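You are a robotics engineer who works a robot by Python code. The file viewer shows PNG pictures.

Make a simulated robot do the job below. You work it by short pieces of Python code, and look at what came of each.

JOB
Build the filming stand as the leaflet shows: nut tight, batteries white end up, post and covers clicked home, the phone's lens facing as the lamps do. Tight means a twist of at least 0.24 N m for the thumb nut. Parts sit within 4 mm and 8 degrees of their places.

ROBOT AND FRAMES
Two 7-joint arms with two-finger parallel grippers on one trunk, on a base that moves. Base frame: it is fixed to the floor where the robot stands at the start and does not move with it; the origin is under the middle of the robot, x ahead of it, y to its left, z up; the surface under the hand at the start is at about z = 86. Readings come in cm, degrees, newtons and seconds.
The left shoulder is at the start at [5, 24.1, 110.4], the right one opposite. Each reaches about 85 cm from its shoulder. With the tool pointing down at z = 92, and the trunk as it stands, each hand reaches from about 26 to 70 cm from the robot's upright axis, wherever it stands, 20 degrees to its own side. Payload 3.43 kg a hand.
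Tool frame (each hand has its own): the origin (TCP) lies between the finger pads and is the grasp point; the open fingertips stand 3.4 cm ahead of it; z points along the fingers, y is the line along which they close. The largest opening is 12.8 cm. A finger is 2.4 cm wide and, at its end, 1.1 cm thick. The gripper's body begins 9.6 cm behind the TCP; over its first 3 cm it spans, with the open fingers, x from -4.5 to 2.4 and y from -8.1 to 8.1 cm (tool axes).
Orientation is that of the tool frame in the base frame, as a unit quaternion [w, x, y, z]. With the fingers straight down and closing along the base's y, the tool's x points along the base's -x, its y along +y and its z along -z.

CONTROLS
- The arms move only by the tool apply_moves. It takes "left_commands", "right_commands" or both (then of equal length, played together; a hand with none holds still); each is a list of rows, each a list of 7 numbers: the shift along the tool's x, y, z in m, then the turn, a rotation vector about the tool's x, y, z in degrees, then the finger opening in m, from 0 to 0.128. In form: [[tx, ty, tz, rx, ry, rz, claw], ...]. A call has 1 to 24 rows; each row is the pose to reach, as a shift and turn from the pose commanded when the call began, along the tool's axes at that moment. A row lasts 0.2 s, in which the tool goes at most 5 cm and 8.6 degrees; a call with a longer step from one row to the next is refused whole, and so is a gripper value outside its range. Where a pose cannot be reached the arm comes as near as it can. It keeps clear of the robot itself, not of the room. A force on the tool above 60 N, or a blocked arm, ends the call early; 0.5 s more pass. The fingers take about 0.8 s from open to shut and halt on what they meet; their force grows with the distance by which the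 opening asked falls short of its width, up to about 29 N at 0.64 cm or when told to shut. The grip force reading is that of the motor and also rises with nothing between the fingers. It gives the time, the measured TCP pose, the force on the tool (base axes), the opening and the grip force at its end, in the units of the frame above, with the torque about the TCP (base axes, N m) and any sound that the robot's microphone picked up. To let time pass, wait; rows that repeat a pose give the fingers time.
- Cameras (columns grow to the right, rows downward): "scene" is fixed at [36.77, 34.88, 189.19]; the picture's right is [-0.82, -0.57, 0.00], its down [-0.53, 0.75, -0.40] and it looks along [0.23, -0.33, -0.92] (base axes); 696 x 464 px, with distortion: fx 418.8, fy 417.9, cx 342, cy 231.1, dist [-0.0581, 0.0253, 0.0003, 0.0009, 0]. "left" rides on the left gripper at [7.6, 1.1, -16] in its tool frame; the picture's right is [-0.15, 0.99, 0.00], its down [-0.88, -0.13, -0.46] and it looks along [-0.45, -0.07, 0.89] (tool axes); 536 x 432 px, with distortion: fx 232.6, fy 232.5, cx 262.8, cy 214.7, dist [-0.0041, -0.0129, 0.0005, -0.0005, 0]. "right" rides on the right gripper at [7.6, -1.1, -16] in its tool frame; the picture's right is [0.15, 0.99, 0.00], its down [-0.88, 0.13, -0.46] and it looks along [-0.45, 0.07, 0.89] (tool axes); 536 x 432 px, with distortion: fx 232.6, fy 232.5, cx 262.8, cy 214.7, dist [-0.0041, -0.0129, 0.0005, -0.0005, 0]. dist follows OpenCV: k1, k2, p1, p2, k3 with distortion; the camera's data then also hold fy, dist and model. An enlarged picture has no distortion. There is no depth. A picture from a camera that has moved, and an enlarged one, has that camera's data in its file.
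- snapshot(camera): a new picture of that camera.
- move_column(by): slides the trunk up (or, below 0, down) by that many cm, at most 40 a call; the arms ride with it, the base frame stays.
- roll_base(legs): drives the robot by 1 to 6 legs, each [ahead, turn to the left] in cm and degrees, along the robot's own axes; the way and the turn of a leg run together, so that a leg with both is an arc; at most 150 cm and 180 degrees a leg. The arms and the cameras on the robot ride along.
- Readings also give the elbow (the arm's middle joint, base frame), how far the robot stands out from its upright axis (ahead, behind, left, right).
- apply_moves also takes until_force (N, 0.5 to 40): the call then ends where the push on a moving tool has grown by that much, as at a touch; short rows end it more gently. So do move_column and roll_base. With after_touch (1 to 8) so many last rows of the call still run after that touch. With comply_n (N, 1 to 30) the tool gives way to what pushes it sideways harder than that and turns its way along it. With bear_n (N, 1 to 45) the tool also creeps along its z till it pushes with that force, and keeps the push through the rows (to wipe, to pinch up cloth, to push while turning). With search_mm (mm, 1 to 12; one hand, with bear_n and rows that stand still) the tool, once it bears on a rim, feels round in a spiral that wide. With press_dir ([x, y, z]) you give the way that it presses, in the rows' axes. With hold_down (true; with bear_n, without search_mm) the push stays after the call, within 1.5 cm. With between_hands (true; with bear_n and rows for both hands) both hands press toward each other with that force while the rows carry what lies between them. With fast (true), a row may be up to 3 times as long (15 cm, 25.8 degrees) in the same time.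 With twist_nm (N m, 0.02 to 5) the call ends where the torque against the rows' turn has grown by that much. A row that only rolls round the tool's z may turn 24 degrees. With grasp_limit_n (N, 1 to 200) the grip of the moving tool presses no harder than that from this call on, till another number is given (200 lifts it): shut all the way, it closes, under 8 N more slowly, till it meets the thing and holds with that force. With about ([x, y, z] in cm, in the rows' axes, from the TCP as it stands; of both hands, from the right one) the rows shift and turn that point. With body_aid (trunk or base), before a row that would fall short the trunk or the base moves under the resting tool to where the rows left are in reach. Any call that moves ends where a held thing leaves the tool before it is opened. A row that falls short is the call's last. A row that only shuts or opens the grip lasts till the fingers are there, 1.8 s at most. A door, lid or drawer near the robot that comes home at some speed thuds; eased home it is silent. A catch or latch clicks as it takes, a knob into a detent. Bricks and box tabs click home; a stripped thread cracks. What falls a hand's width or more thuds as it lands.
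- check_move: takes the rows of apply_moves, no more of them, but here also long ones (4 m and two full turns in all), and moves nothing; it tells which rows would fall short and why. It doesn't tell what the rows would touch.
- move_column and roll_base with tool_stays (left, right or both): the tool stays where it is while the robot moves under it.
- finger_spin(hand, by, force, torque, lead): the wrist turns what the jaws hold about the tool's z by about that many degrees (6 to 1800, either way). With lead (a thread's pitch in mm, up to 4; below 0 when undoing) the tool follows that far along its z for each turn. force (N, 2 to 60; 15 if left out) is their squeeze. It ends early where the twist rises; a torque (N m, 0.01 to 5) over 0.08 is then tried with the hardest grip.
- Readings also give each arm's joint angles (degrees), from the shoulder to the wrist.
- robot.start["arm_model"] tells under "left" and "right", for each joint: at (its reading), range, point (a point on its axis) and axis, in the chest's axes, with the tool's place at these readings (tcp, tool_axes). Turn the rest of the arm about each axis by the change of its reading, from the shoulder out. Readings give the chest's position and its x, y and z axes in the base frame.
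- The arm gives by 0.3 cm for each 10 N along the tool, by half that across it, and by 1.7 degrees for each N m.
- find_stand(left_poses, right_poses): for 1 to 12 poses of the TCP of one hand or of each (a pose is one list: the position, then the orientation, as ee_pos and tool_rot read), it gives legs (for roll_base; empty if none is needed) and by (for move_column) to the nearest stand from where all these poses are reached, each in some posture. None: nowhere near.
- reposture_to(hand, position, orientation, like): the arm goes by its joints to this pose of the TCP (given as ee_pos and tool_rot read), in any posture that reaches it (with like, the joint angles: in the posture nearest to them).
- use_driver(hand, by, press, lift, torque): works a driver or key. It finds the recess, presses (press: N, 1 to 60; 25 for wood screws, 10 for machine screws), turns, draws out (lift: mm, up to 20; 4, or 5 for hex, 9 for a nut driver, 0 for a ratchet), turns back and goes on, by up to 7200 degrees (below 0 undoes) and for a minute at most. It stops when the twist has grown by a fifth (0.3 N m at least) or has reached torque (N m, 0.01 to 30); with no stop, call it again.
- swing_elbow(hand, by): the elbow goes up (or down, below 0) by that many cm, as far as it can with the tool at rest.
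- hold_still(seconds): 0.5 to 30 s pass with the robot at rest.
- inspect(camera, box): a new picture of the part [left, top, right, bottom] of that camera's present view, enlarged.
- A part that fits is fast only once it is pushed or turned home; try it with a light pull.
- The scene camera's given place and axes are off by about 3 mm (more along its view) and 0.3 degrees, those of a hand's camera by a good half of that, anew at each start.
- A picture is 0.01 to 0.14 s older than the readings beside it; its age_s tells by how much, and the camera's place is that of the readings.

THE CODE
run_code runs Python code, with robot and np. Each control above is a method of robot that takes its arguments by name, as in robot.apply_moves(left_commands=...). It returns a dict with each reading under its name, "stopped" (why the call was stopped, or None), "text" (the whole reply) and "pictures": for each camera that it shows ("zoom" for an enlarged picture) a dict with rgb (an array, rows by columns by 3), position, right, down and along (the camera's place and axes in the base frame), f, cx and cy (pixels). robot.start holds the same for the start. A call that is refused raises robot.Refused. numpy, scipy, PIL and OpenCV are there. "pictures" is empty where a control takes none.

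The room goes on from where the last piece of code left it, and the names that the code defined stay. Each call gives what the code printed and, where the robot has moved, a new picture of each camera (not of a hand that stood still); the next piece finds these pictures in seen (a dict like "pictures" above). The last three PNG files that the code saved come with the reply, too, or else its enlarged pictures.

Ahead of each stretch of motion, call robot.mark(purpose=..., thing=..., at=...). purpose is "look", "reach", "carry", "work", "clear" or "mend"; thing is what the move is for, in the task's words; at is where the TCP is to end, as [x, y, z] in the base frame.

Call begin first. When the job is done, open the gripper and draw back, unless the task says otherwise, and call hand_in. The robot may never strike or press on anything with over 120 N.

Request:
begin()

```text
The code runs in /workdir/runs/start0.
t: 0.0
left_ee_pos: [35.29, 12.35, 118.52]
left_tool_rot: [0.0, 0.0, 1.0, 0.0]
left_contact_force: [0.0, 1.5, 0.1]
left_moment: [0.02, 0.0, -0.01]
left_finger_gap: 12.79
left_finger_force: 0.1
left_joint angles: [128.8, 29.2, -79.6, 91.6, -51.7, 115.2, -105.4]
left_elbow: [26.61, 37.39, 128.36]
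right_ee_pos: [56.31, -23.51, 115.59]
right_tool_rot: [0.0, -0.001, 1.0, 0.0]
right_contact_force: [-0.6, 0.7, 0.1]
right_moment: [-0.02, 0.04, 0.0]
right_finger_gap: 12.82
right_finger_force: 0.0
right_joint angles: [121.7, 18.5, -97.1, 39.1, 107.2, -115.2, 22.5]
right_elbow: [30.88, -32.21, 125.91]
trunk travel left (down, up): [-27.5, 12.6]
robot x, y, heading: [-0.17, 0.09, -0.0]
stands out: [60.8, 28.0, 44.1, 38.2]
chest position: [0.09, -0.13, 110.27]
chest axes: [[1.0, 0.0, 0.0], [0.0, 1.0, 0.0], [0.0, 0.0, 1.0]]
at 0 s; pictures: scene, right, left
```

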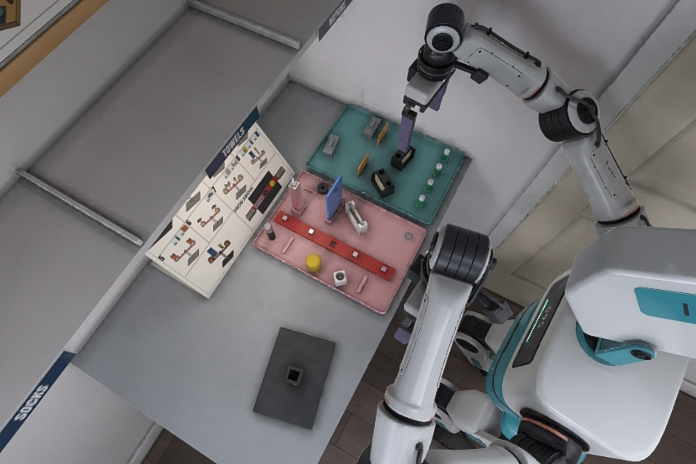

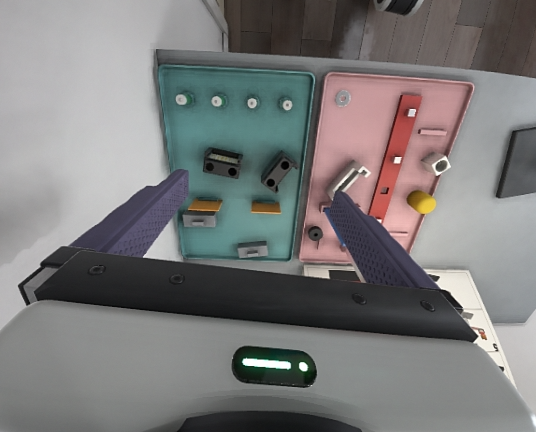

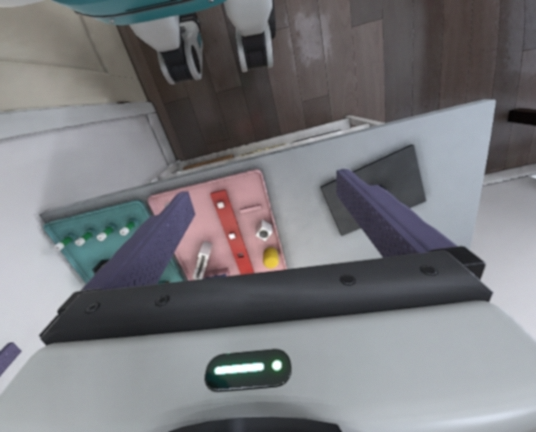

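```python
from PIL import Image
import cv2
def save(p,name):
    Image.fromarray(np.asarray(p['rgb']).astype(np.uint8)).save(name)
r=robot.inspect(camera="scene",box=[140,115,310,305])
print(r['text']); z=r['pictures']['zoom']; print(z['rgb'].shape, {k:v for k,v in z.items() if k!='rgb'})
save(z,'leaf.png')
r=robot.inspect(camera="scene",box=[245,160,435,320]); save(r['pictures']['zoom'],'pink.png')
r=robot.inspect(camera="scene",box=[300,95,475,230]); save(r['pictures']['zoom'],'teal.png')
print(robot.start.keys()); print(robot.start['arm_model'])
```

```text
2.38 times; it has an f, cx and cy of its own
(460, 696, 3) {'position': array([ 36.77,  34.88, 189.19]), 'right': array([-0.819 , -0.5739,  0.    ]), 'down': array([-0.5262,  0.751 , -0.3989]), 'along': array([ 0.2289, -0.3267, -0.917 ]), 'f': 995.2, 'cx': 630.2, 'cy': 281.2, 'age_s': 0.018}
dict_keys(['stopped', 'text', 't', 'left_ee_pos', 'left_tool_rot', 'left_contact_force', 'left_moment', 'left_finger_gap', 'left_finger_force', 'left_joint angles', 'left_elbow', 'right_ee_pos', 'right_tool_rot', 'right_contact_force', 'right_moment', 'right_finger_gap', 'right_finger_force', 'right_joint angles', 'right_elbow', 'trunk travel left (down, up)', 'robot x, y, heading', 'stands out', 'chest position', 'chest axes', 'pictures', 'arm_model'])
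{'left': {'at': [128.85, 29.2, -79.61, 91.63, -51.74, 115.16, -105.4], 'range': [[-66.0, 170.0], [-23.0, 147.0], [-147.0, 147.0], [2.0, 144.0], [-164.0, 164.0], [-115.0, 115.0], [-172.0, 172.0]], 'point': [[5.0, 17.68, 0.0], [5.0, 24.12, 0.0], [11.32, 28.65, 5.09], [26.6, 37.52, 17.86], [30.29, 30.08, 23.06], [35.2, 12.28, 31.75], [35.2, 12.28, 26.25]], 'axis': [[0.0, -1.0, 0.0], [-0.6272, 0.0, 0.7788], [-0.6799, -0.4879, -0.5475], [0.6855, -0.1575, -0.7108], [-0.2411, 0.8721, -0.4258], [0.9639, 0.2663, -0.0005], [0.0003, 0.0008, 1.0]], 'slides': [False, False, False, False, False, False, False], 'tcp': [35.2, 12.27, 8.15], 'tool_axes': [[-1.0, -0.0007, 0.0003], [-0.0007, 1.0, -0.0008], [-0.0003, -0.0008, -1.0]]}, 'right': {'at': [121.71, 18.51, -97.09, 39.07, 107.16, -115.17, 22.51], 'range': [[-66.0, 170.0], [-23.0, 147.0], [-147.0, 147.0], [2.0, 144.0], [-164.0, 164.0], [-115.0, 115.0], [-172.0, 172.0]], 'point': [[5.0, -17.67, 0.0], [5.0, -24.11, 0.0], [12.5, -27.07, 4.64], [30.67, -32.07, 15.57], [39.2, -30.61, 20.19], [56.25, -23.54, 28.87], [56.25, -23.54, 23.37]], 'axis': [[0.0, -1.0, 0.0], [0.5257, 0.0, -0.8507], [0.8067, -0.3175, 0.4985], [-0.4884, 0.117, 0.8648], [0.8361, 0.3466, 0.4253], [0.3829, -0.9238, 0.0], [0.0001, 0.0, -1.0]], 'slides': [False, False, False, False, False, False, False], 'tcp': [56.26, -23.54, 5.27], 'tool_axes': [[-1.0, -0.0001, -0.0001], [-0.0001, 1.0, 0.0], [0.0001, 0.0, -1.0]]}}
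at 0 s; pictures: leaf.png, pink.png, teal.png
```

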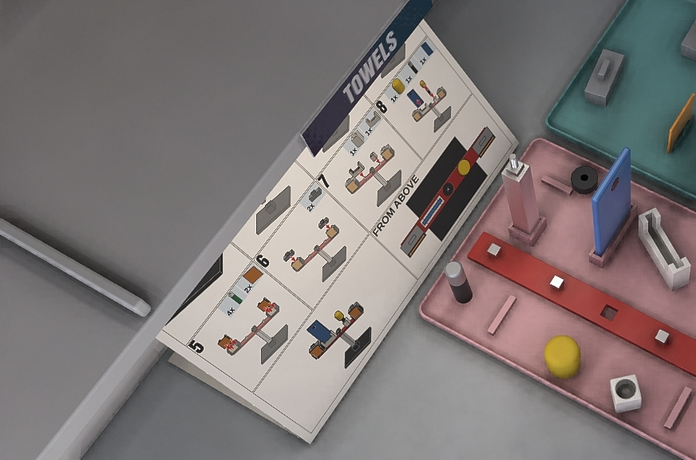

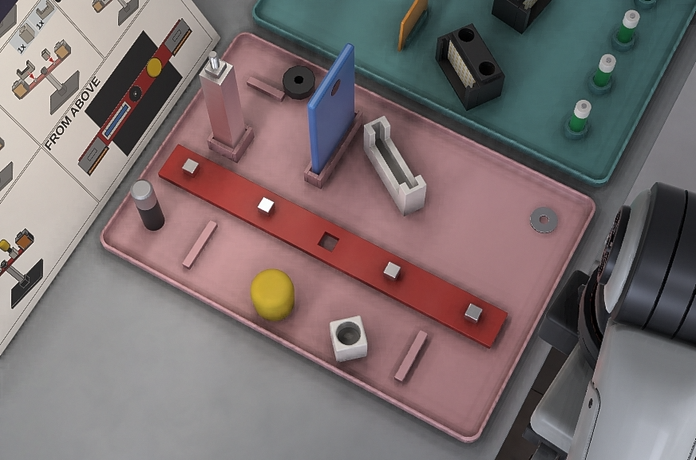

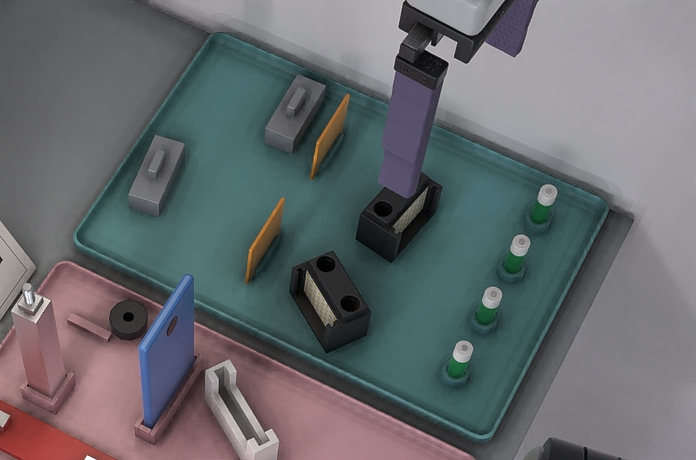

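```python
def zoom(cam,box,name,rot=None):
    r=robot.inspect(camera=cam,box=box); z=r['pictures']['zoom']
    im=Image.fromarray(np.asarray(z['rgb']).astype(np.uint8))
    if rot: im=im.rotate(rot,resample=Image.BICUBIC,expand=True)
    im.save(name); return z
za=zoom("scene",[150,205,250,300],'a.png',-55)
zb=zoom("scene",[195,150,295,240],'b.png',-55)
zc=zoom("scene",[215,120,300,200],'c.png',-55)
```

```text
at 0 s; pictures: a.png, b.png, c.png
```

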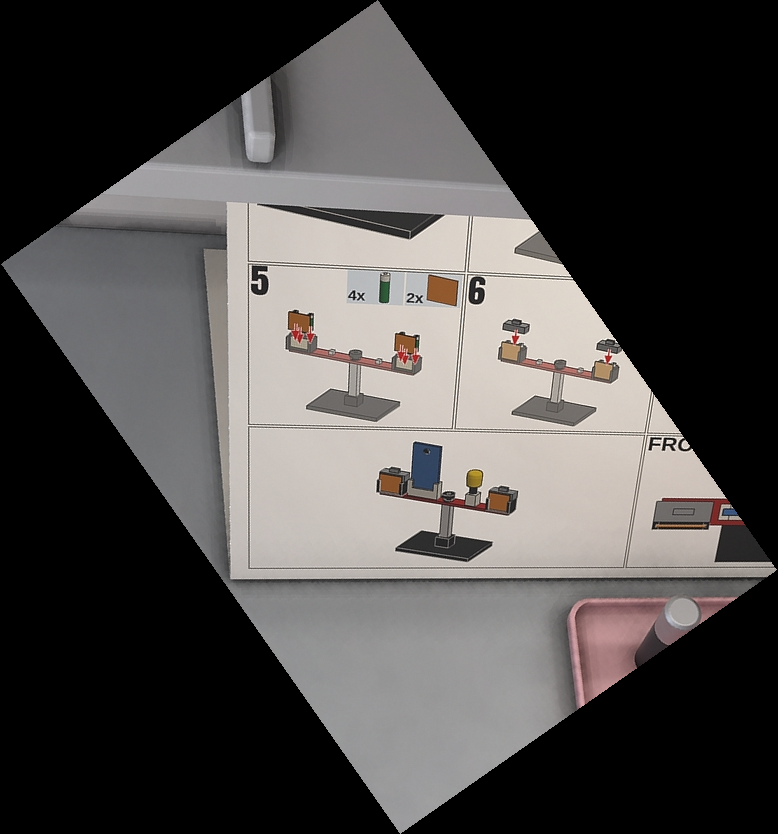

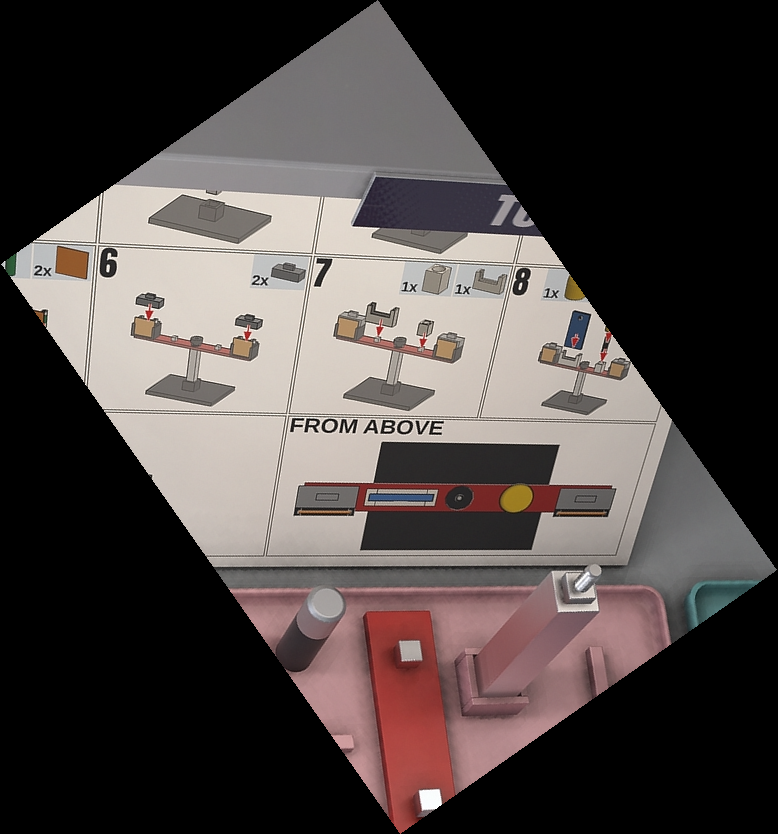

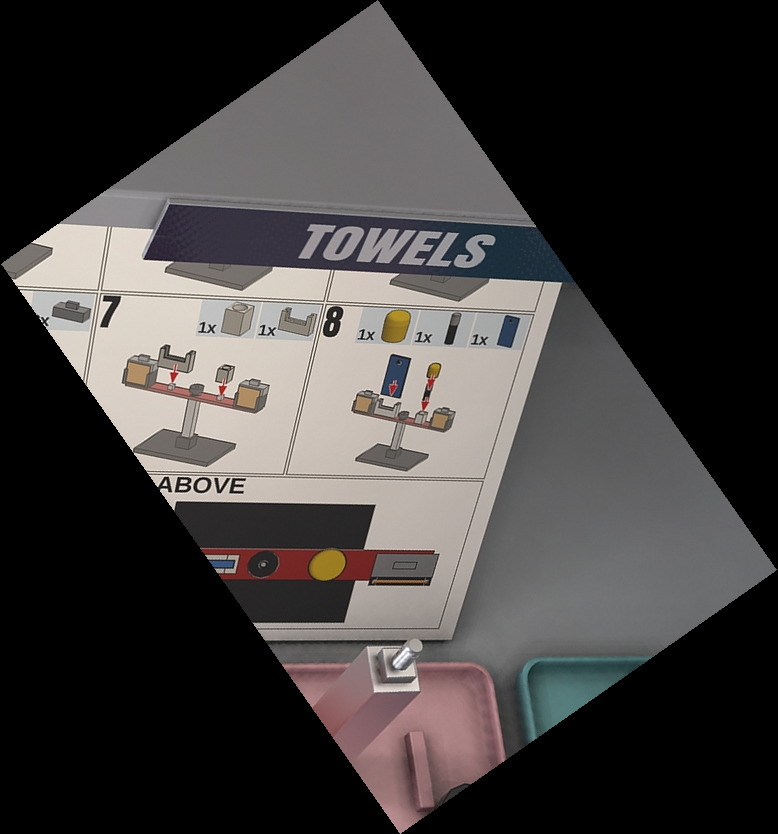

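```python
from scipy.spatial.transform import Rotation as Rot
def K(p):
    f=p['f']; fy=p.get('fy',f)
    return np.array([[f,0,p['cx']],[0,fy,p['cy']],[0,0,1.]]), np.array(p.get('dist',[0,0,0,0,0]),float)
def Rc(p):
    R=np.stack([p['right'],p['down'],p['along']],1).astype(float)
    u,s,vt=np.linalg.svd(R); return u@vt
def ray(p,uv):
    k,d=K(p); n=cv2.undistortPoints(np.array([[uv]],float),k,d)[0,0]
    v=Rc(p)@np.array([n[0],n[1],1.]); return np.array(p['position'],float),v/np.linalg.norm(v)
def onz(p,uv,z):
    o,v=ray(p,uv); return o+v*(z-o[2])/v[2]
def proj(p,P):
    P=np.atleast_2d(np.array(P,float)); k,d=K(p)
    q=(P-np.array(p['position']))@Rc(p)
    uv,_=cv2.projectPoints(q.reshape(-1,1,3),np.zeros(3),np.zeros(3),k,d)
    return uv.reshape(-1,2)
def tri(*obs):
    A=np.zeros((3,3));b=np.zeros(3); rs=[]
    for p,uv in obs:
        o,v=ray(p,uv); M=np.eye(3)-np.outer(v,v); A+=M;b+=M@o; rs.append((o,M))
    X=np.linalg.solve(A,b)
    return X.round(2),[round(float(np.linalg.norm(M@(X-o))),2) for o,M in rs]
def Z(cam,box,name=None):
    r=robot.inspect(camera=cam,box=[int(b) for b in box]); z=r['pictures']['zoom']
    if name: save(z,name)
    return z
S0=robot.start['pictures']
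print({k:v for k,v in S0['right'].items() if k!='rgb'})
zr1=Z('right',[150,50,330,270],'a.png')
zr2=Z('right',[295,60,485,275],'b.png')
zl1=Z('left',[300,125,450,245],'c.png')
for z in (zr1,zr2,zl1): print(z['rgb'].shape,z['f'],z['cx'],z['cy'])
```

```text
{'position': array([ 48.6 , -24.59, 131.59]), 'right': array([-1.471e-01,  9.891e-01,  8.000e-04]), 'down': array([0.8811, 0.1307, 0.4545]), 'along': array([ 0.4495,  0.0676, -0.8908]), 'f': 232.6, 'cx': 262.8, 'cy': 214.7, 'fy': 232.5, 'dist': array([-0.0041, -0.0129,  0.0005, -0.0005,  0.    ]), 'model': 'radial', 'age_s': 0.038}
(434, 536, 3) 454.6 313.0 325.6
(434, 536, 3) 454.8 11.1 313.8
(434, 536, 3) 816.9 -130.8 323.1
at 0 s; pictures: a.png, b.png, c.png
```

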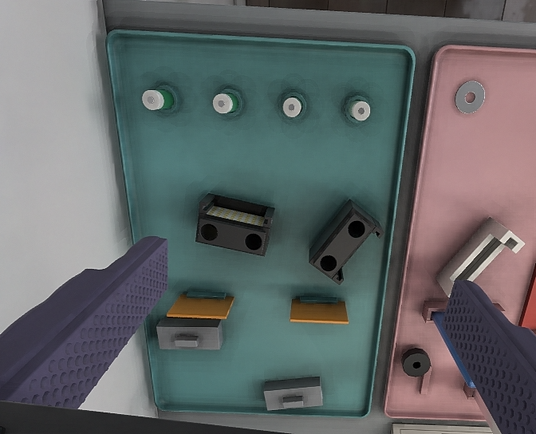

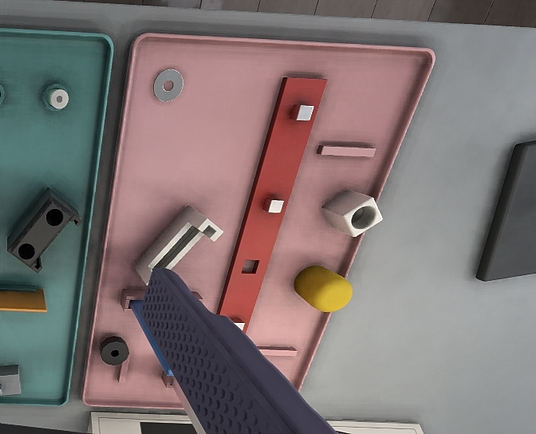

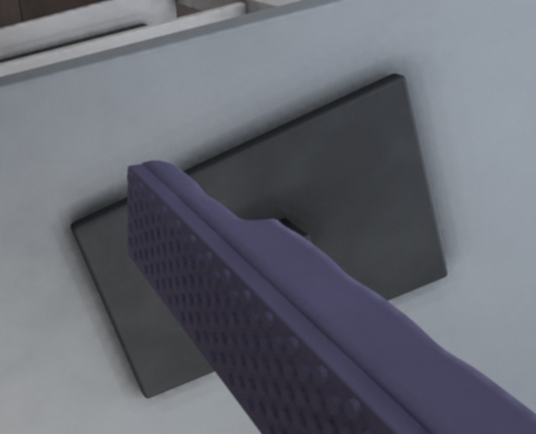

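```python
def topview(p,x0,x1,y0,y1,z,s=20,grid=5,name=None):
    # image: right = -y, down = -x  (robot at bottom)
    ys=np.arange(y1,y0,-1/s); xs=np.arange(x1,x0,-1/s)
    X,Y=np.meshgrid(xs,ys,indexing='ij')
    P=np.stack([X.ravel(),Y.ravel(),np.full(X.size,z)],1)
    k,d=K(p); q=(P-np.array(p['position']))@Rc(p)
    a=q[:,0]/q[:,2]; b=q[:,1]/q[:,2]; r2=a*a+b*b
    f=1+d[0]*r2+d[1]*r2*r2
    u=k[0,0]*(a*f+2*d[2]*a*b+d[3]*(r2+2*a*a))+k[0,2]; v=k[1,1]*(b*f+d[2]*(r2+2*b*b)+2*d[3]*a*b)+k[1,2]
    im=cv2.remap(np.asarray(p['rgb']).astype(np.uint8),u.reshape(X.shape).astype(np.float32),v.reshape(X.shape).astype(np.float32),cv2.INTER_CUBIC)
    if grid:
        ov=im.copy()
        for x in np.arange(np.ceil(x0/grid)*grid,x1,grid):
            r=int(round((x1-x)*s)); cv2.line(ov,(0,r),(im.shape[1],r),(0,255,255),1)
        for y in np.arange(np.ceil(y0/grid)*grid,y1,grid):
            c=int(round((y1-y)*s)); cv2.line(ov,(c,0),(c,im.shape[0]),(0,255,255),1)
        im=cv2.addWeighted(im,.7,ov,.3,0)
        for x in np.arange(np.ceil(x0/grid)*grid,x1,grid):
            cv2.putText(im,'%g'%x,(2,int((x1-x)*s)-2),0,.4,(255,255,0),1)
        for y in np.arange(np.ceil(y0/grid)*grid,y1,grid):
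            cv2.putText(im,'%g'%y,(int((y1-y)*s)+2,12),0,.4,(255,255,0),1)
    if name: Image.fromarray(im).save(name)
    return im
topview(S0['scene'],20,100,-50,55,86,s=10,name='a.png')
topview(S0['right'],20,100,-50,55,86,s=10,name='b.png')
```

```text
at 0 s; pictures: a.png, b.png
```

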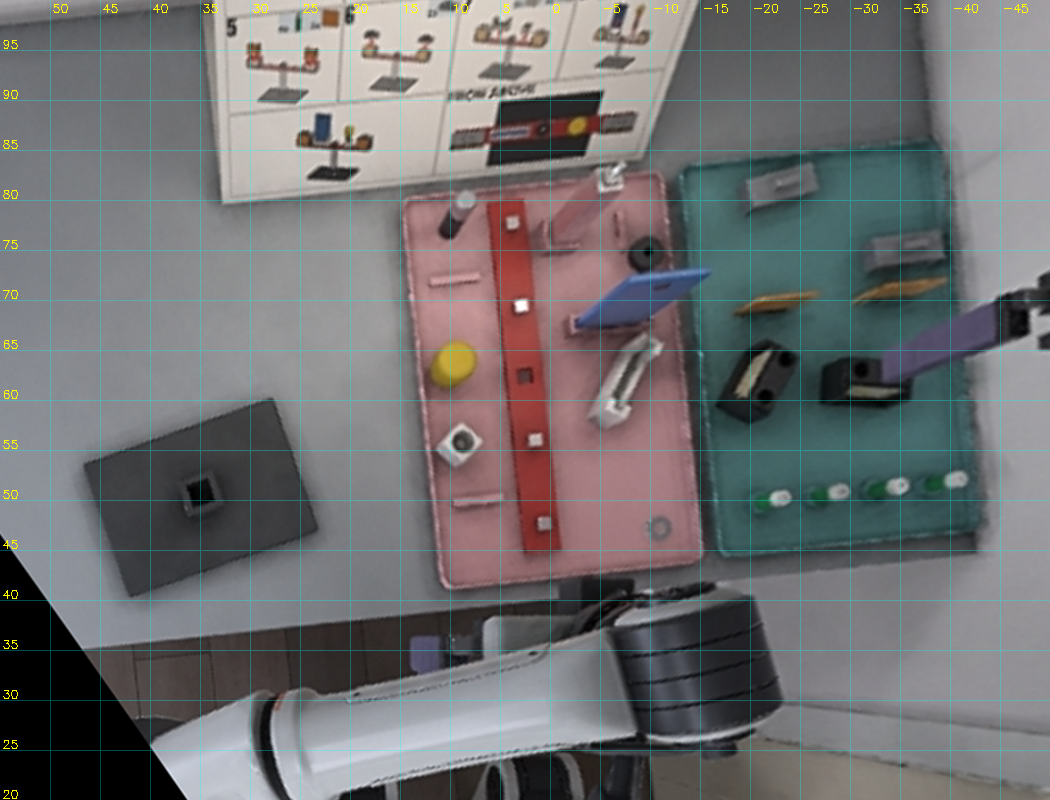

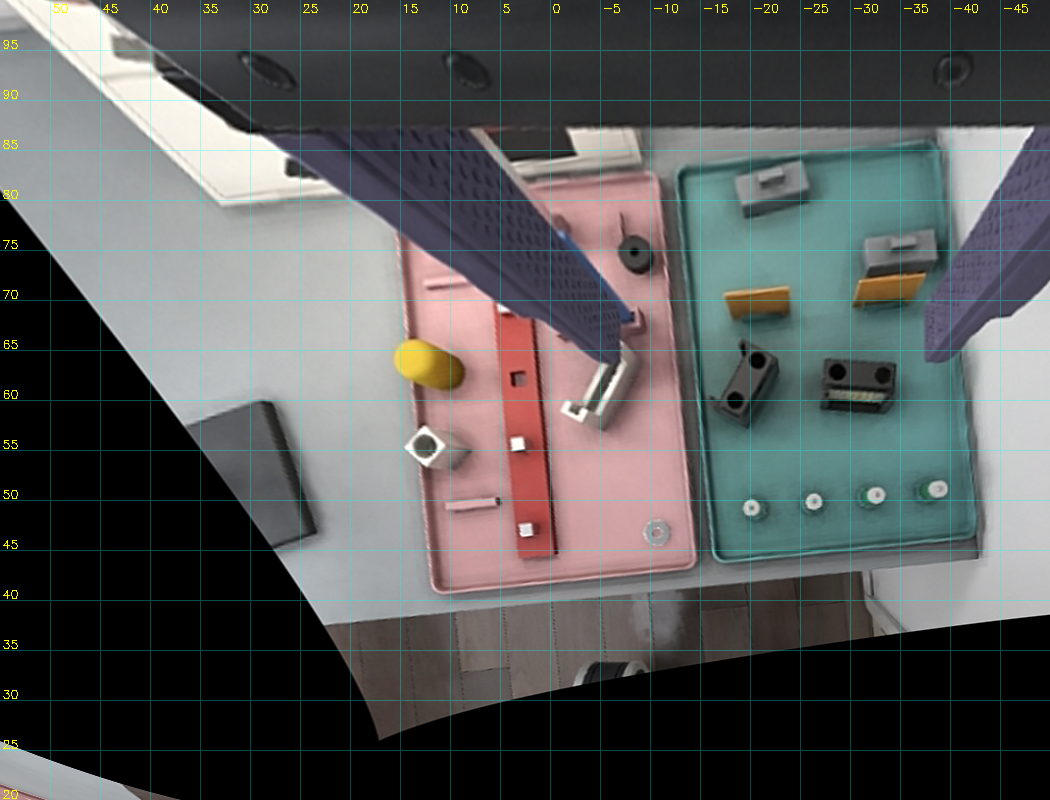

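```python
za=Z('left',[100,0,420,200],'a.png')
zb=Z('scene',[330,200,696,464],'b.png')
zc=Z('right',[200,0,536,120],'c.png')
for z in (za,zb,zc): print(z['rgb'].shape,z['f'],z['cx'],z['cy'])
```

```text
(434, 536, 3) 376.8 272.3 408.8
(460, 696, 3) 705.3 72.8 54.1
(434, 536, 3) 331.6 90.7 363.1
at 0 s; pictures: a.png, b.png, c.png
```

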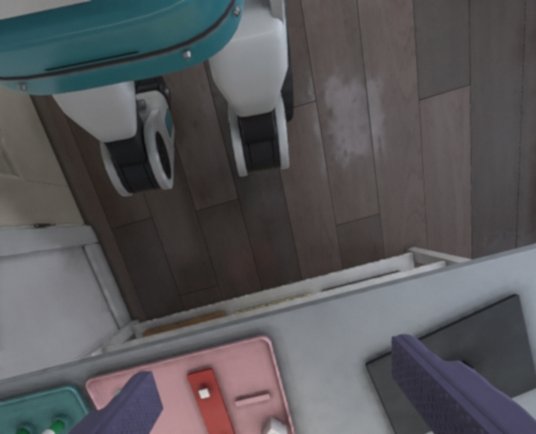

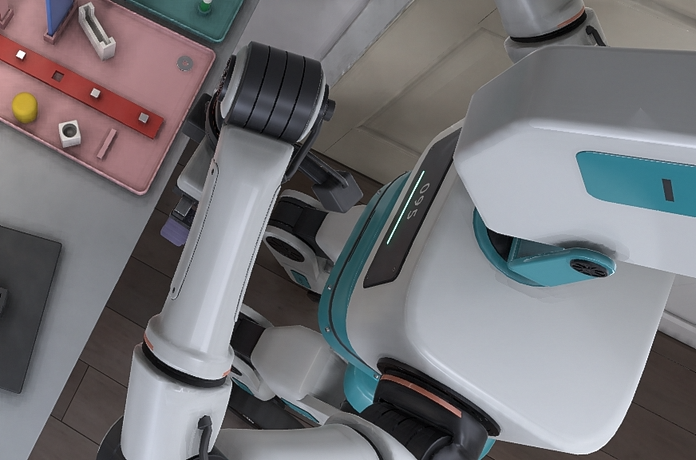

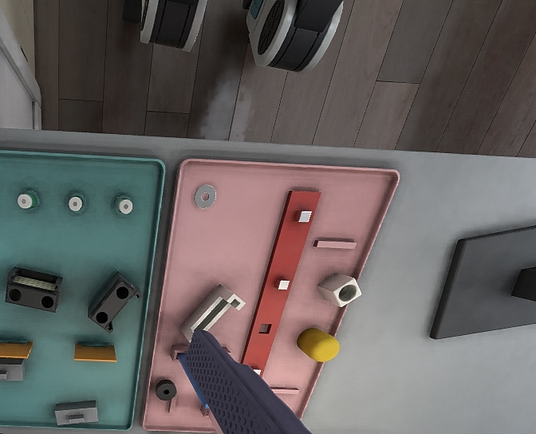

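```python
print('Lknee',tri((za,(260,170)),(zc,(295,70))))
print('Rknee',tri((za,(140,193)),(zc,(170,50))))
for uv in [(135,325),(413,250),(445,263),(470,260)]:
    print(uv,[onz(za,uv,z).round(1) for z in (0,20,40,60,80)])
for uv in [(0,378),(536,245)]: print('edge',onz(za,uv,86))
for uv in [(0,128),(536,157)]: print('edgeR',onz(zc,uv,86))
s=S0['scene']
for uv in [(75,360),(258,108),(345,0),(0,440)]:
    print(uv,[onz(s,uv,z).round(1) for z in (110,120,130,140,150)])
Z('right',[400,200,536,432],'a.png')
Z('scene',[0,200,260,464],'b.png')
Z('scene',[150,0,420,180],'c.png');
```

```text
Lknee (array([19.91, 12.51, 45.48]), [0.77, 0.77])
Rknee (array([ 20.12, -12.91,  43.91]), [0.78, 0.78])
(135, 325) [array([ 55.1, -40.6,   0. ]), array([ 51. , -32.6,  20. ]), array([ 46.9, -24.6,  40. ]), array([ 42.9, -16.5,  60. ]), array([38.8, -8.5, 80. ])]
(413, 250) [array([44.4, 57.9,  0. ]), array([41.9, 51.3, 20. ]), array([39.4, 44.7, 40. ]), array([36.9, 38. , 60. ]), array([34.5, 31.4, 80. ])]
(445, 263) [array([50. , 68.6,  0. ]), array([46.7, 60.4, 20. ]), array([43.4, 52.2, 40. ]), array([40.1, 44. , 60. ]), array([36.7, 35.8, 80. ])]
(470, 260) [array([50.3, 76.8,  0. ]), array([46.9, 67.3, 20. ]), array([43.6, 57.9, 40. ]), array([40.2, 48.5, 60. ]), array([36.8, 39.1, 80. ])]
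edge [ 41.9874716  -26.94023671  86.        ]
edge [35.28208942 43.83632371 86.        ]
edgeR [ 43.52739872 -35.69889389  86.        ]
edgeR [37.09736372 26.54137478 86.        ]
(75, 360) [array([ 82.2,  56.6, 110. ]), array([ 76.5,  53.9, 120. ]), array([ 70.7,  51.1, 130. ]), array([ 65. ,  48.4, 140. ]), array([ 59.2,  45.6, 150. ])]
(258, 108) [array([ 91.4,  -8.1, 110. ]), array([ 84.5,  -2.7, 120. ]), array([ 77.6,   2.7, 130. ]), array([ 70.7,   8.2, 140. ]), array([ 63.8,  13.6, 150. ])]
(345, 0) [array([ 96.1, -51.2, 110. ]), array([ 88.6, -40.3, 120. ]), array([ 81.1, -29.4, 130. ]), array([ 73.6, -18.6, 140. ]), array([ 66.1,  -7.7, 150. ])]
(0, 440) [array([ 82.6,  73.5, 110. ]), array([ 76.8,  68.6, 120. ]), array([ 71. ,  63.7, 130. ]), array([ 65.2,  58.8, 140. ]), array([ 59.4,  54. , 150. ])]
at 0 s; pictures: a.png, b.png, c.png
```

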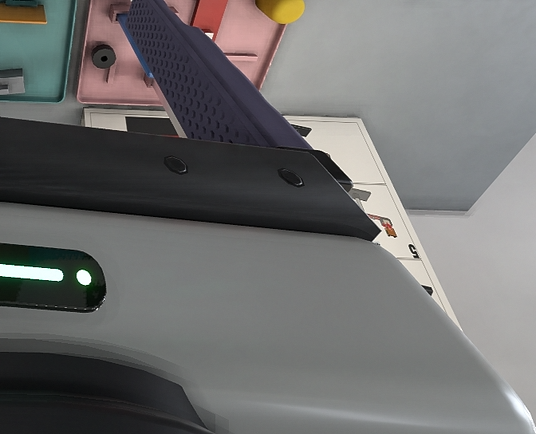

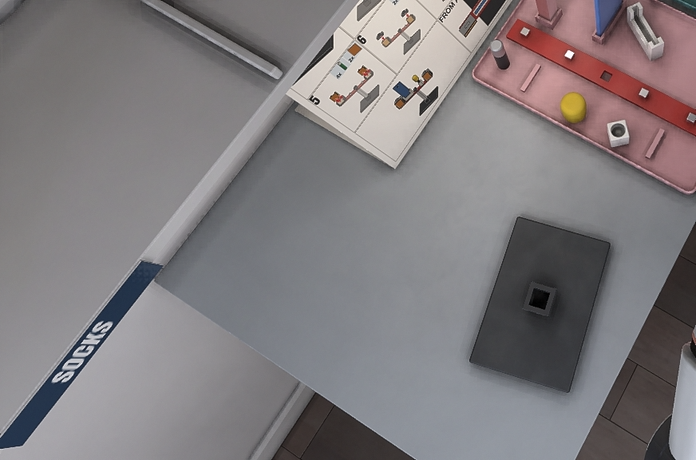

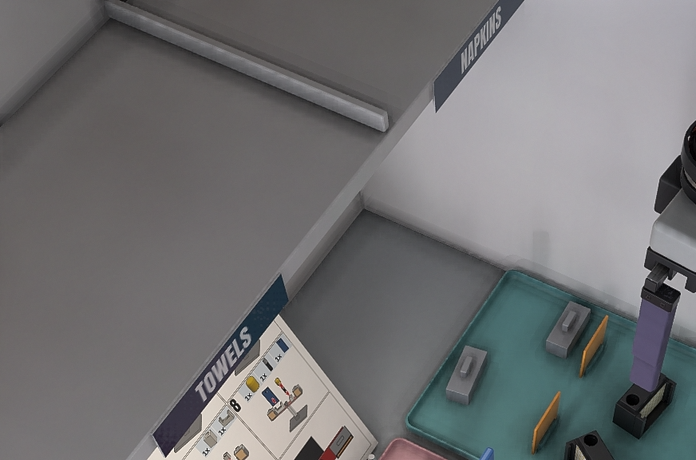

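```python
A=onz(s,(291,81),86);B=onz(s,(74,365),86);print(A,B)
d=(B-A)/np.linalg.norm(B-A); n=np.array([d[1],-d[0],0])
def onplane(p,uv,P0,n):
    o,v=ray(p,uv); return o+v*((np.array(P0)-o)@n)/(v@n)
for uv in [(190,6),(17,174),(100,95),(0,192)]: print(onplane(s,uv,A,n))
print(onz(s,(472,158),86))
```

```text
[106.26158105 -35.67681574  86.        ] [95.25366451 64.11096891 86.        ]
[103.17071818  -7.65785709 132.92185257]
[ 98.29124545  36.57501587 133.90859601]
[100.35239629  17.89049234 133.10979903]
[ 97.89213123  40.19302335 133.83909683]
[ 44.78602615 -42.89557292  86.        ]
at 0 s; pictures: none, as the robot has not moved
```

```python
def Zs(cam,P,w=None,name=None,p=None):
    # 6x-ish zoom about a 3D point
    p=p or cur(cam)
    u,v=proj(p,P)[0]
    W,H=(696,464) if cam=='scene' else (536,432)
    w=w or W/6; h=w*H/W
    u=min(max(u,w/2),W-w/2); v=min(max(v,h/2),H-h/2)
    return Z(cam,[round(u-w/2),round(v-h/2),round(u+w/2),round(v+h/2)],name)
def cur(cam): return robot.snapshot(camera=cam)['pictures'][cam]
def up(z,name,k=2,box=None,ticks=True):
    a=np.asarray(z['rgb']).astype(np.uint8)
    x0=y0=0
    if box: x0,y0,x1,y1=box; a=a[y0:y1,x0:x1]
    a=cv2.resize(a,None,fx=k,fy=k,interpolation=cv2.INTER_CUBIC)
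    Image.fromarray(a).save(name)
s1=Zs('scene',[74,1,91],80,'a.png'); s2=Zs('scene',[66,-5,90],80,'b.png'); s3=Zs('scene',[59,6,88],80,'c.png')
for z in (s1,s2,s3): print(z['rgb'].shape,z['f'],z['cx'],z['cy'])
```

```text
(460, 696, 3) 3613.1 711.7 426.0
(460, 696, 3) 3618.8 382.4 417.1
(460, 696, 3) 3618.8 399.9 -8.2
at 0 s; pictures: a.png, b.png, c.png
```

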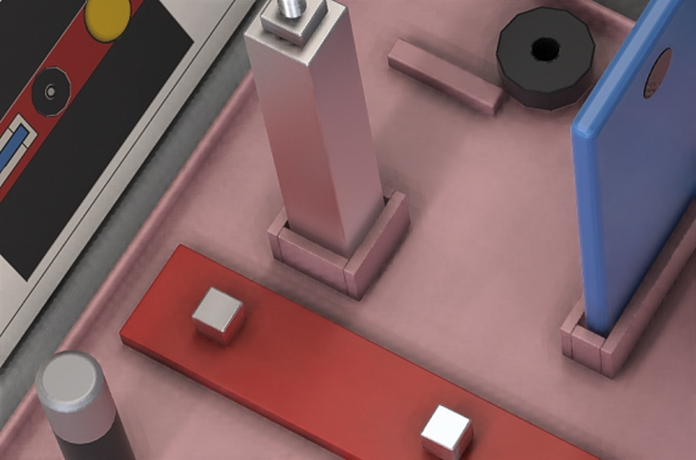

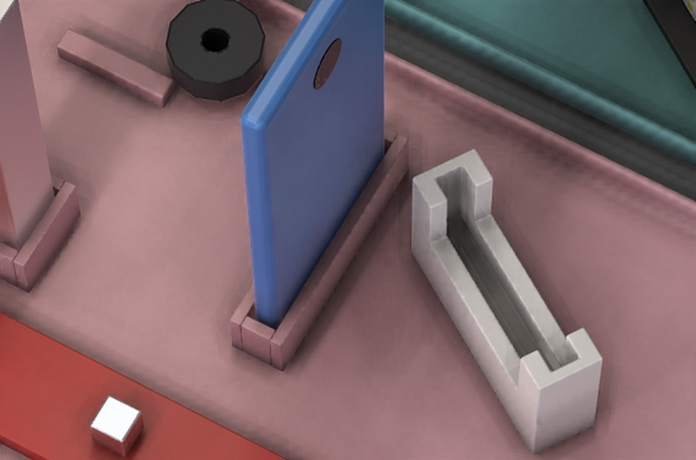

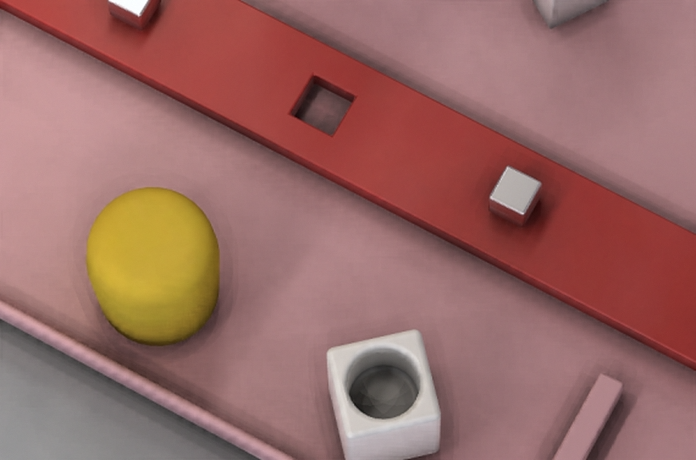

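```python
s4=Zs('scene',[62,-24,88],80,'a.png'); s5=Zs('scene',[75,-26,88],80,'b.png'); s6=Zs('scene',[50.5,35,87],150,'c.png')
for z in (s4,s5,s6): print(z['rgb'].shape,z['f'],z['cx'],z['cy'])
```

```text
(460, 696, 3) 3601.6 -57.8 753.8
(460, 696, 3) 3595.8 244.8 986.4
(460, 696, 3) 1869.0 570.7 -421.2
at 0 s; pictures: a.png, b.png, c.png
```

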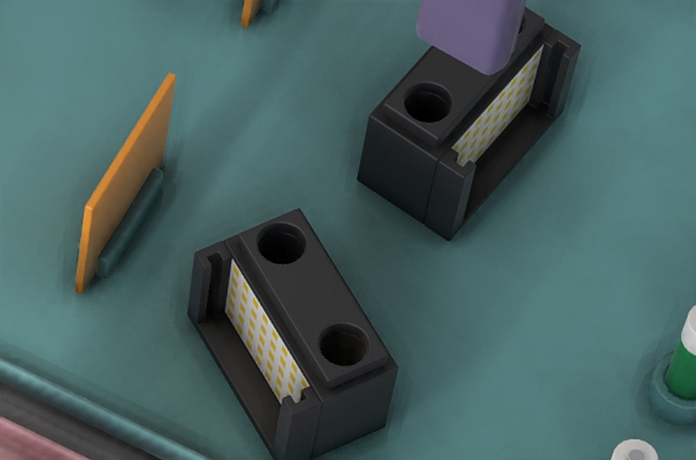

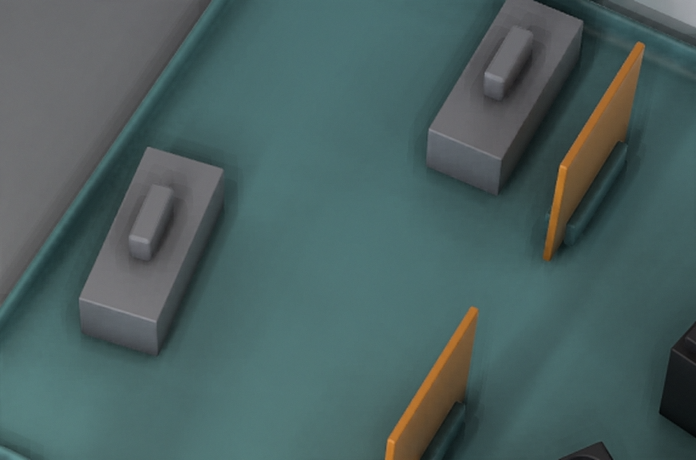

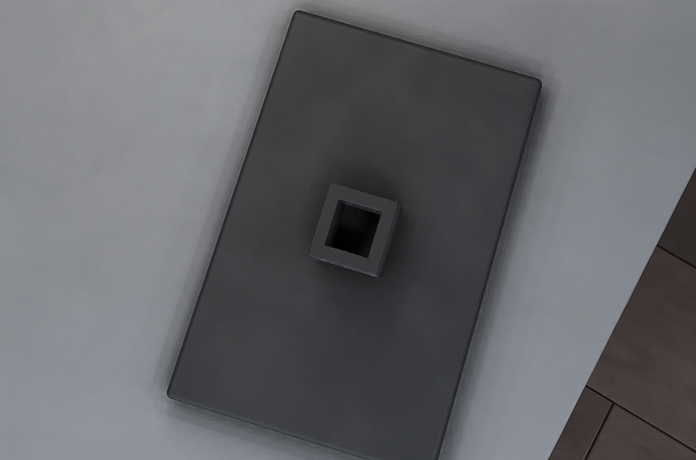

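```python
r4=Zs('right',[61.5,-25.5,88],110,'a.png'); r5=Zs('right',[75,-27,88],110,'b.png'); r6=Zs('right',[50,-28,88],130,'c.png')
for z in (r4,r5,r6): print(z['rgb'].shape,z['f'],z['cx'],z['cy'])
```

```text
(434, 536, 3) 1131.7 339.9 434.7
(434, 536, 3) 1132.6 408.2 147.3
(434, 536, 3) 947.5 357.4 677.3
at 0 s; pictures: a.png, b.png, c.png
```

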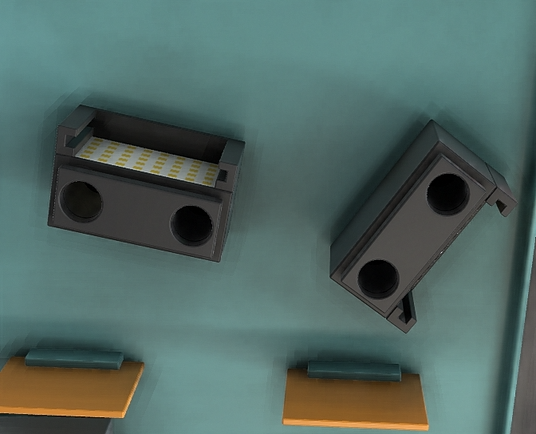

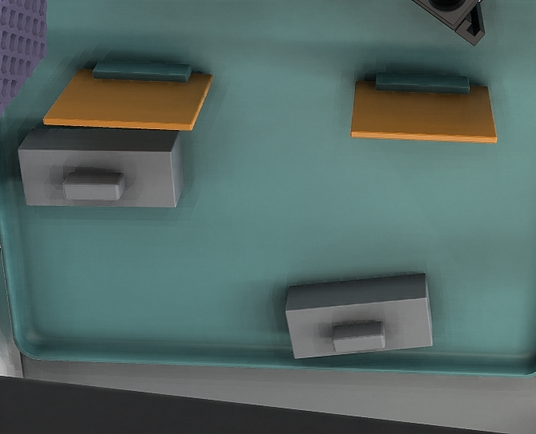

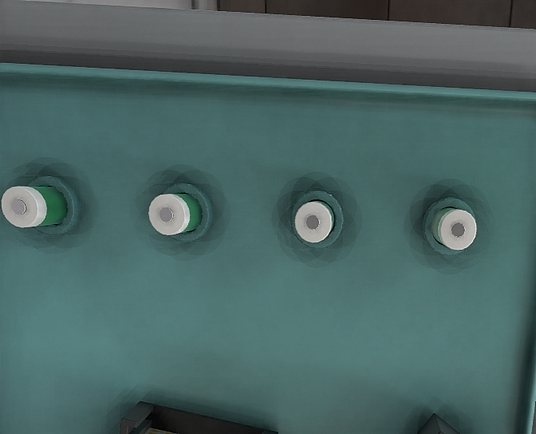

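```python
def zoomrot(box,name,rot=-55):
    z=Z('scene',box); im=Image.fromarray(np.asarray(z['rgb']).astype(np.uint8)).resize((1044,690),Image.BICUBIC).rotate(rot,resample=Image.BICUBIC,expand=True)
    w,h=im.size; im.crop((w//2-500,h//2-330,w//2+500,h//2+330)).save(name)
zoomrot([185,228,255,274],'a.png'); zoomrot([215,165,315,231],'b.png'); zoomrot([148,229,218,275],'c.png')
```

```text
at 0 s; pictures: a.png, b.png, c.png
```

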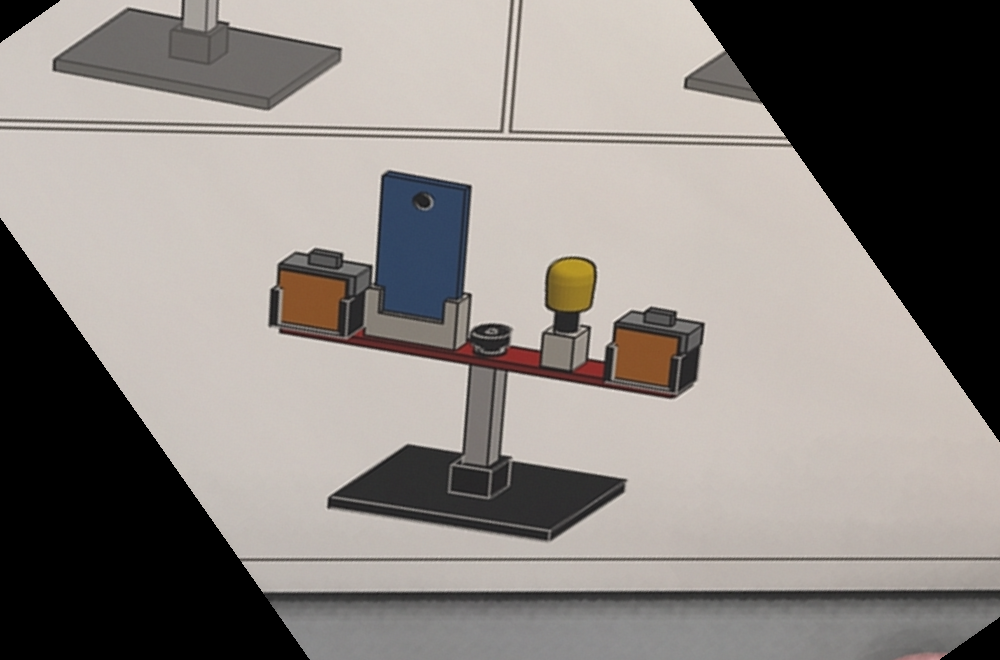

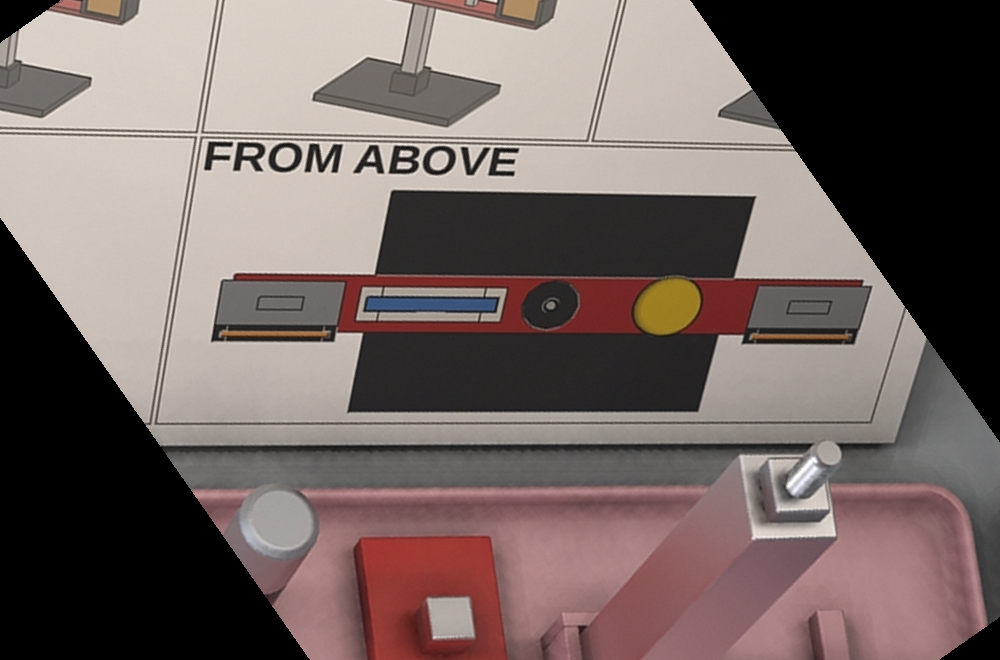

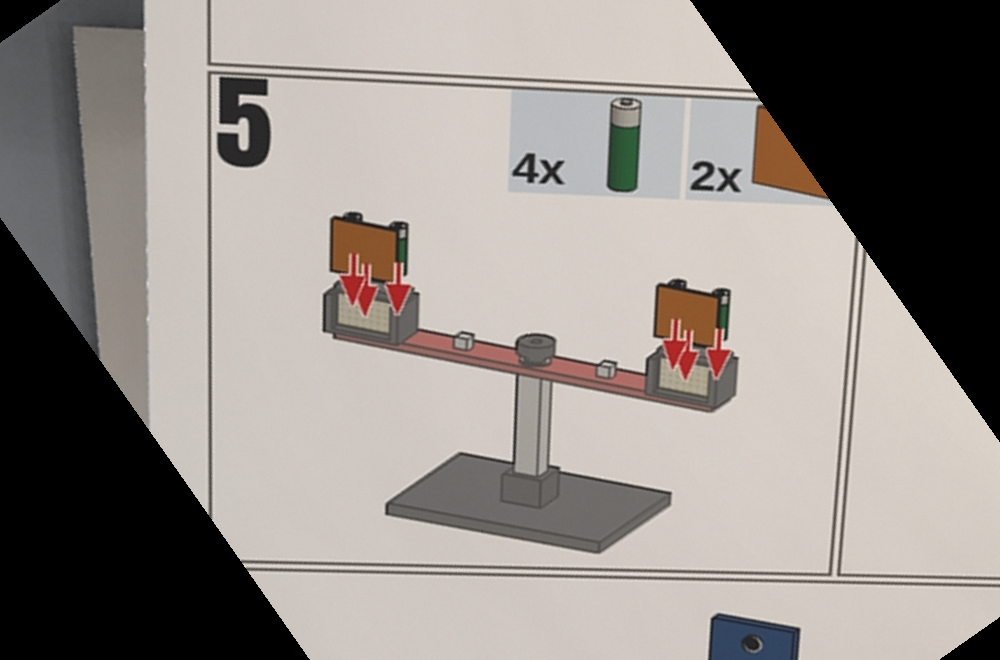

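```python
s7=Zs('scene',[76,-0.5,93],80,'a.png'); s8=Zs('scene',[49,-3,87],100,'b.png'); r7=Zs('right',[53,3,87],120,'c.png')
for z in (s7,s8,r7): print(z['rgb'].shape,z['f'],z['cx'],z['cy'])
```

```text
(460, 696, 3) 3539.8 729.8 519.9
(460, 696, 3) 2861.3 39.5 75.9
(434, 536, 3) 1005.2 -351.5 515.0
at 0 s; pictures: a.png, b.png, c.png
```

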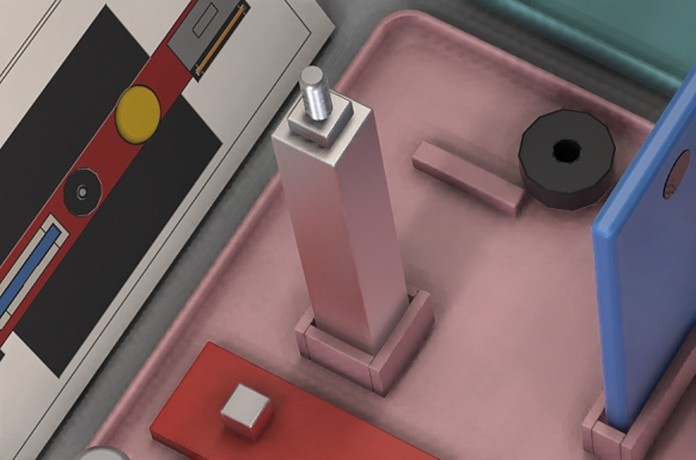

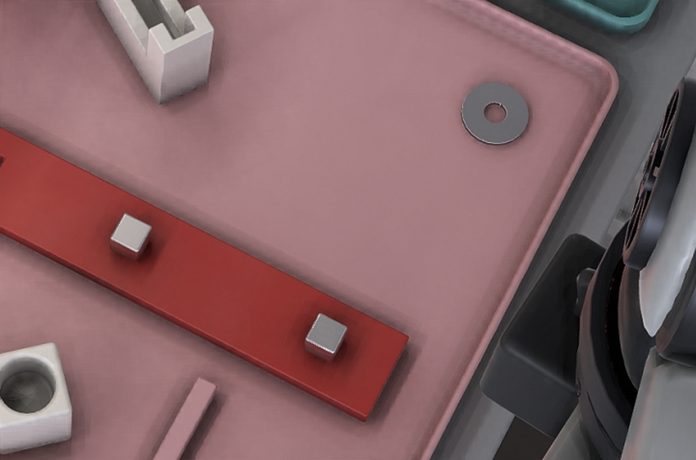

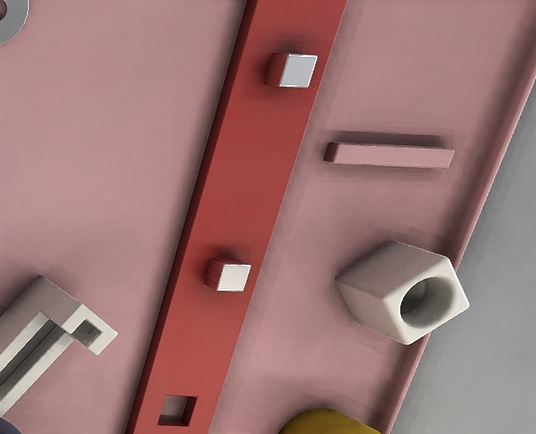

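```python
print('peg near',tri((s8,(326.5,333)),(r7,(298,70.5))))
print('peg 2',tri((s8,(131,233)),(r7,(232.5,277))))
print('hole',tri((s3,(323,105)),(r7,(178.5,411))))
print('mic holder',tri((s3,(383,380)),(r7,(428,302))))
print('lampB h1',tri((s4,(344.5,345)),(r4,(448,194))))
print('lampB h2',tri((s4,(282,244)),(r4,(378.5,279))))
print('lampA h',tri((s4,(428,102)),(r4,(191,226))))
print('washer',tri((s8,(495,113)),(zr2,(168.5,85))))
print('nut',tri((s7,(566.5,151)),(zr2,(114.5,352))))
print('cover1 tab',tri((s5,(152,211)),(r5,(359,343))))
print('cover2 tab',tri((s5,(509,51)),(r5,(92,192))))
print('filt1 L',tri((s4,(89,209)),(r5,(496,140))),'R',tri((s4,(172,75)),(r5,(352,135))))
print('filt2 L',tri((s5,(562,167)),(r5,(191,128))),'R',tri((s5,(641,44)),(r5,(44,122))))
for uv in [(21,207),(168,214),(313,222),(457,230)]: print('batt',onz(r6,uv,91.3).round(2))
for uv in [(365,421),(409,339)]: print(onz(s8,uv,86.9).round(2))
for uv in [(151,428),(209,341)]: print(onz(s7,uv,86.9).round(2))
```

```text
peg near (array([47.26,  1.27, 88.12]), [0.06, 0.06])
peg 2 (array([55.45,  2.13, 87.98]), [0.06, 0.06])
hole (array([62.03,  2.86, 86.9 ]), [0.04, 0.04])
mic holder (array([54.97,  9.66, 89.74]), [0.06, 0.06])
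lampB h1 (array([ 59.01, -19.  ,  90.49]), [0.08, 0.08])
lampB h2 (array([ 62.64, -21.  ,  90.44]), [0.08, 0.08])
lampA h (array([ 61.67, -28.27,  90.35]), [0.1, 0.1])
washer (array([ 46.89, -10.66,  86.37]), [0.1, 0.1])
nut (array([73.95, -8.97, 87.68]), [0.1, 0.1])
cover1 tab (array([ 80.49, -22.14,  89.1 ]), [0.07, 0.07])
cover2 tab (array([ 74.33, -34.56,  89.  ]), [0.1, 0.1])
filt1 L (array([ 68.18, -18.12,  91.23]), [0.05, 0.05]) R (array([ 68.81, -23.83,  91.24]), [0.06, 0.06])
filt2 L (array([ 69.55, -30.22,  91.06]), [0.08, 0.08]) R (array([ 70.17, -36.04,  90.93]), [0.05, 0.05])
batt [ 50.92 -37.16  91.3 ]
batt [ 50.34 -31.61  91.3 ]
batt [ 49.8 -26.1  91.3]
batt [ 49.26 -20.59  91.3 ]
[44.43  2.94 86.9 ]
[44.79 -0.7  86.9 ]
[79.25  6.41 86.9 ]
[79.65  2.92 86.9 ]
at 0 s; pictures: none, as the robot has not moved
```

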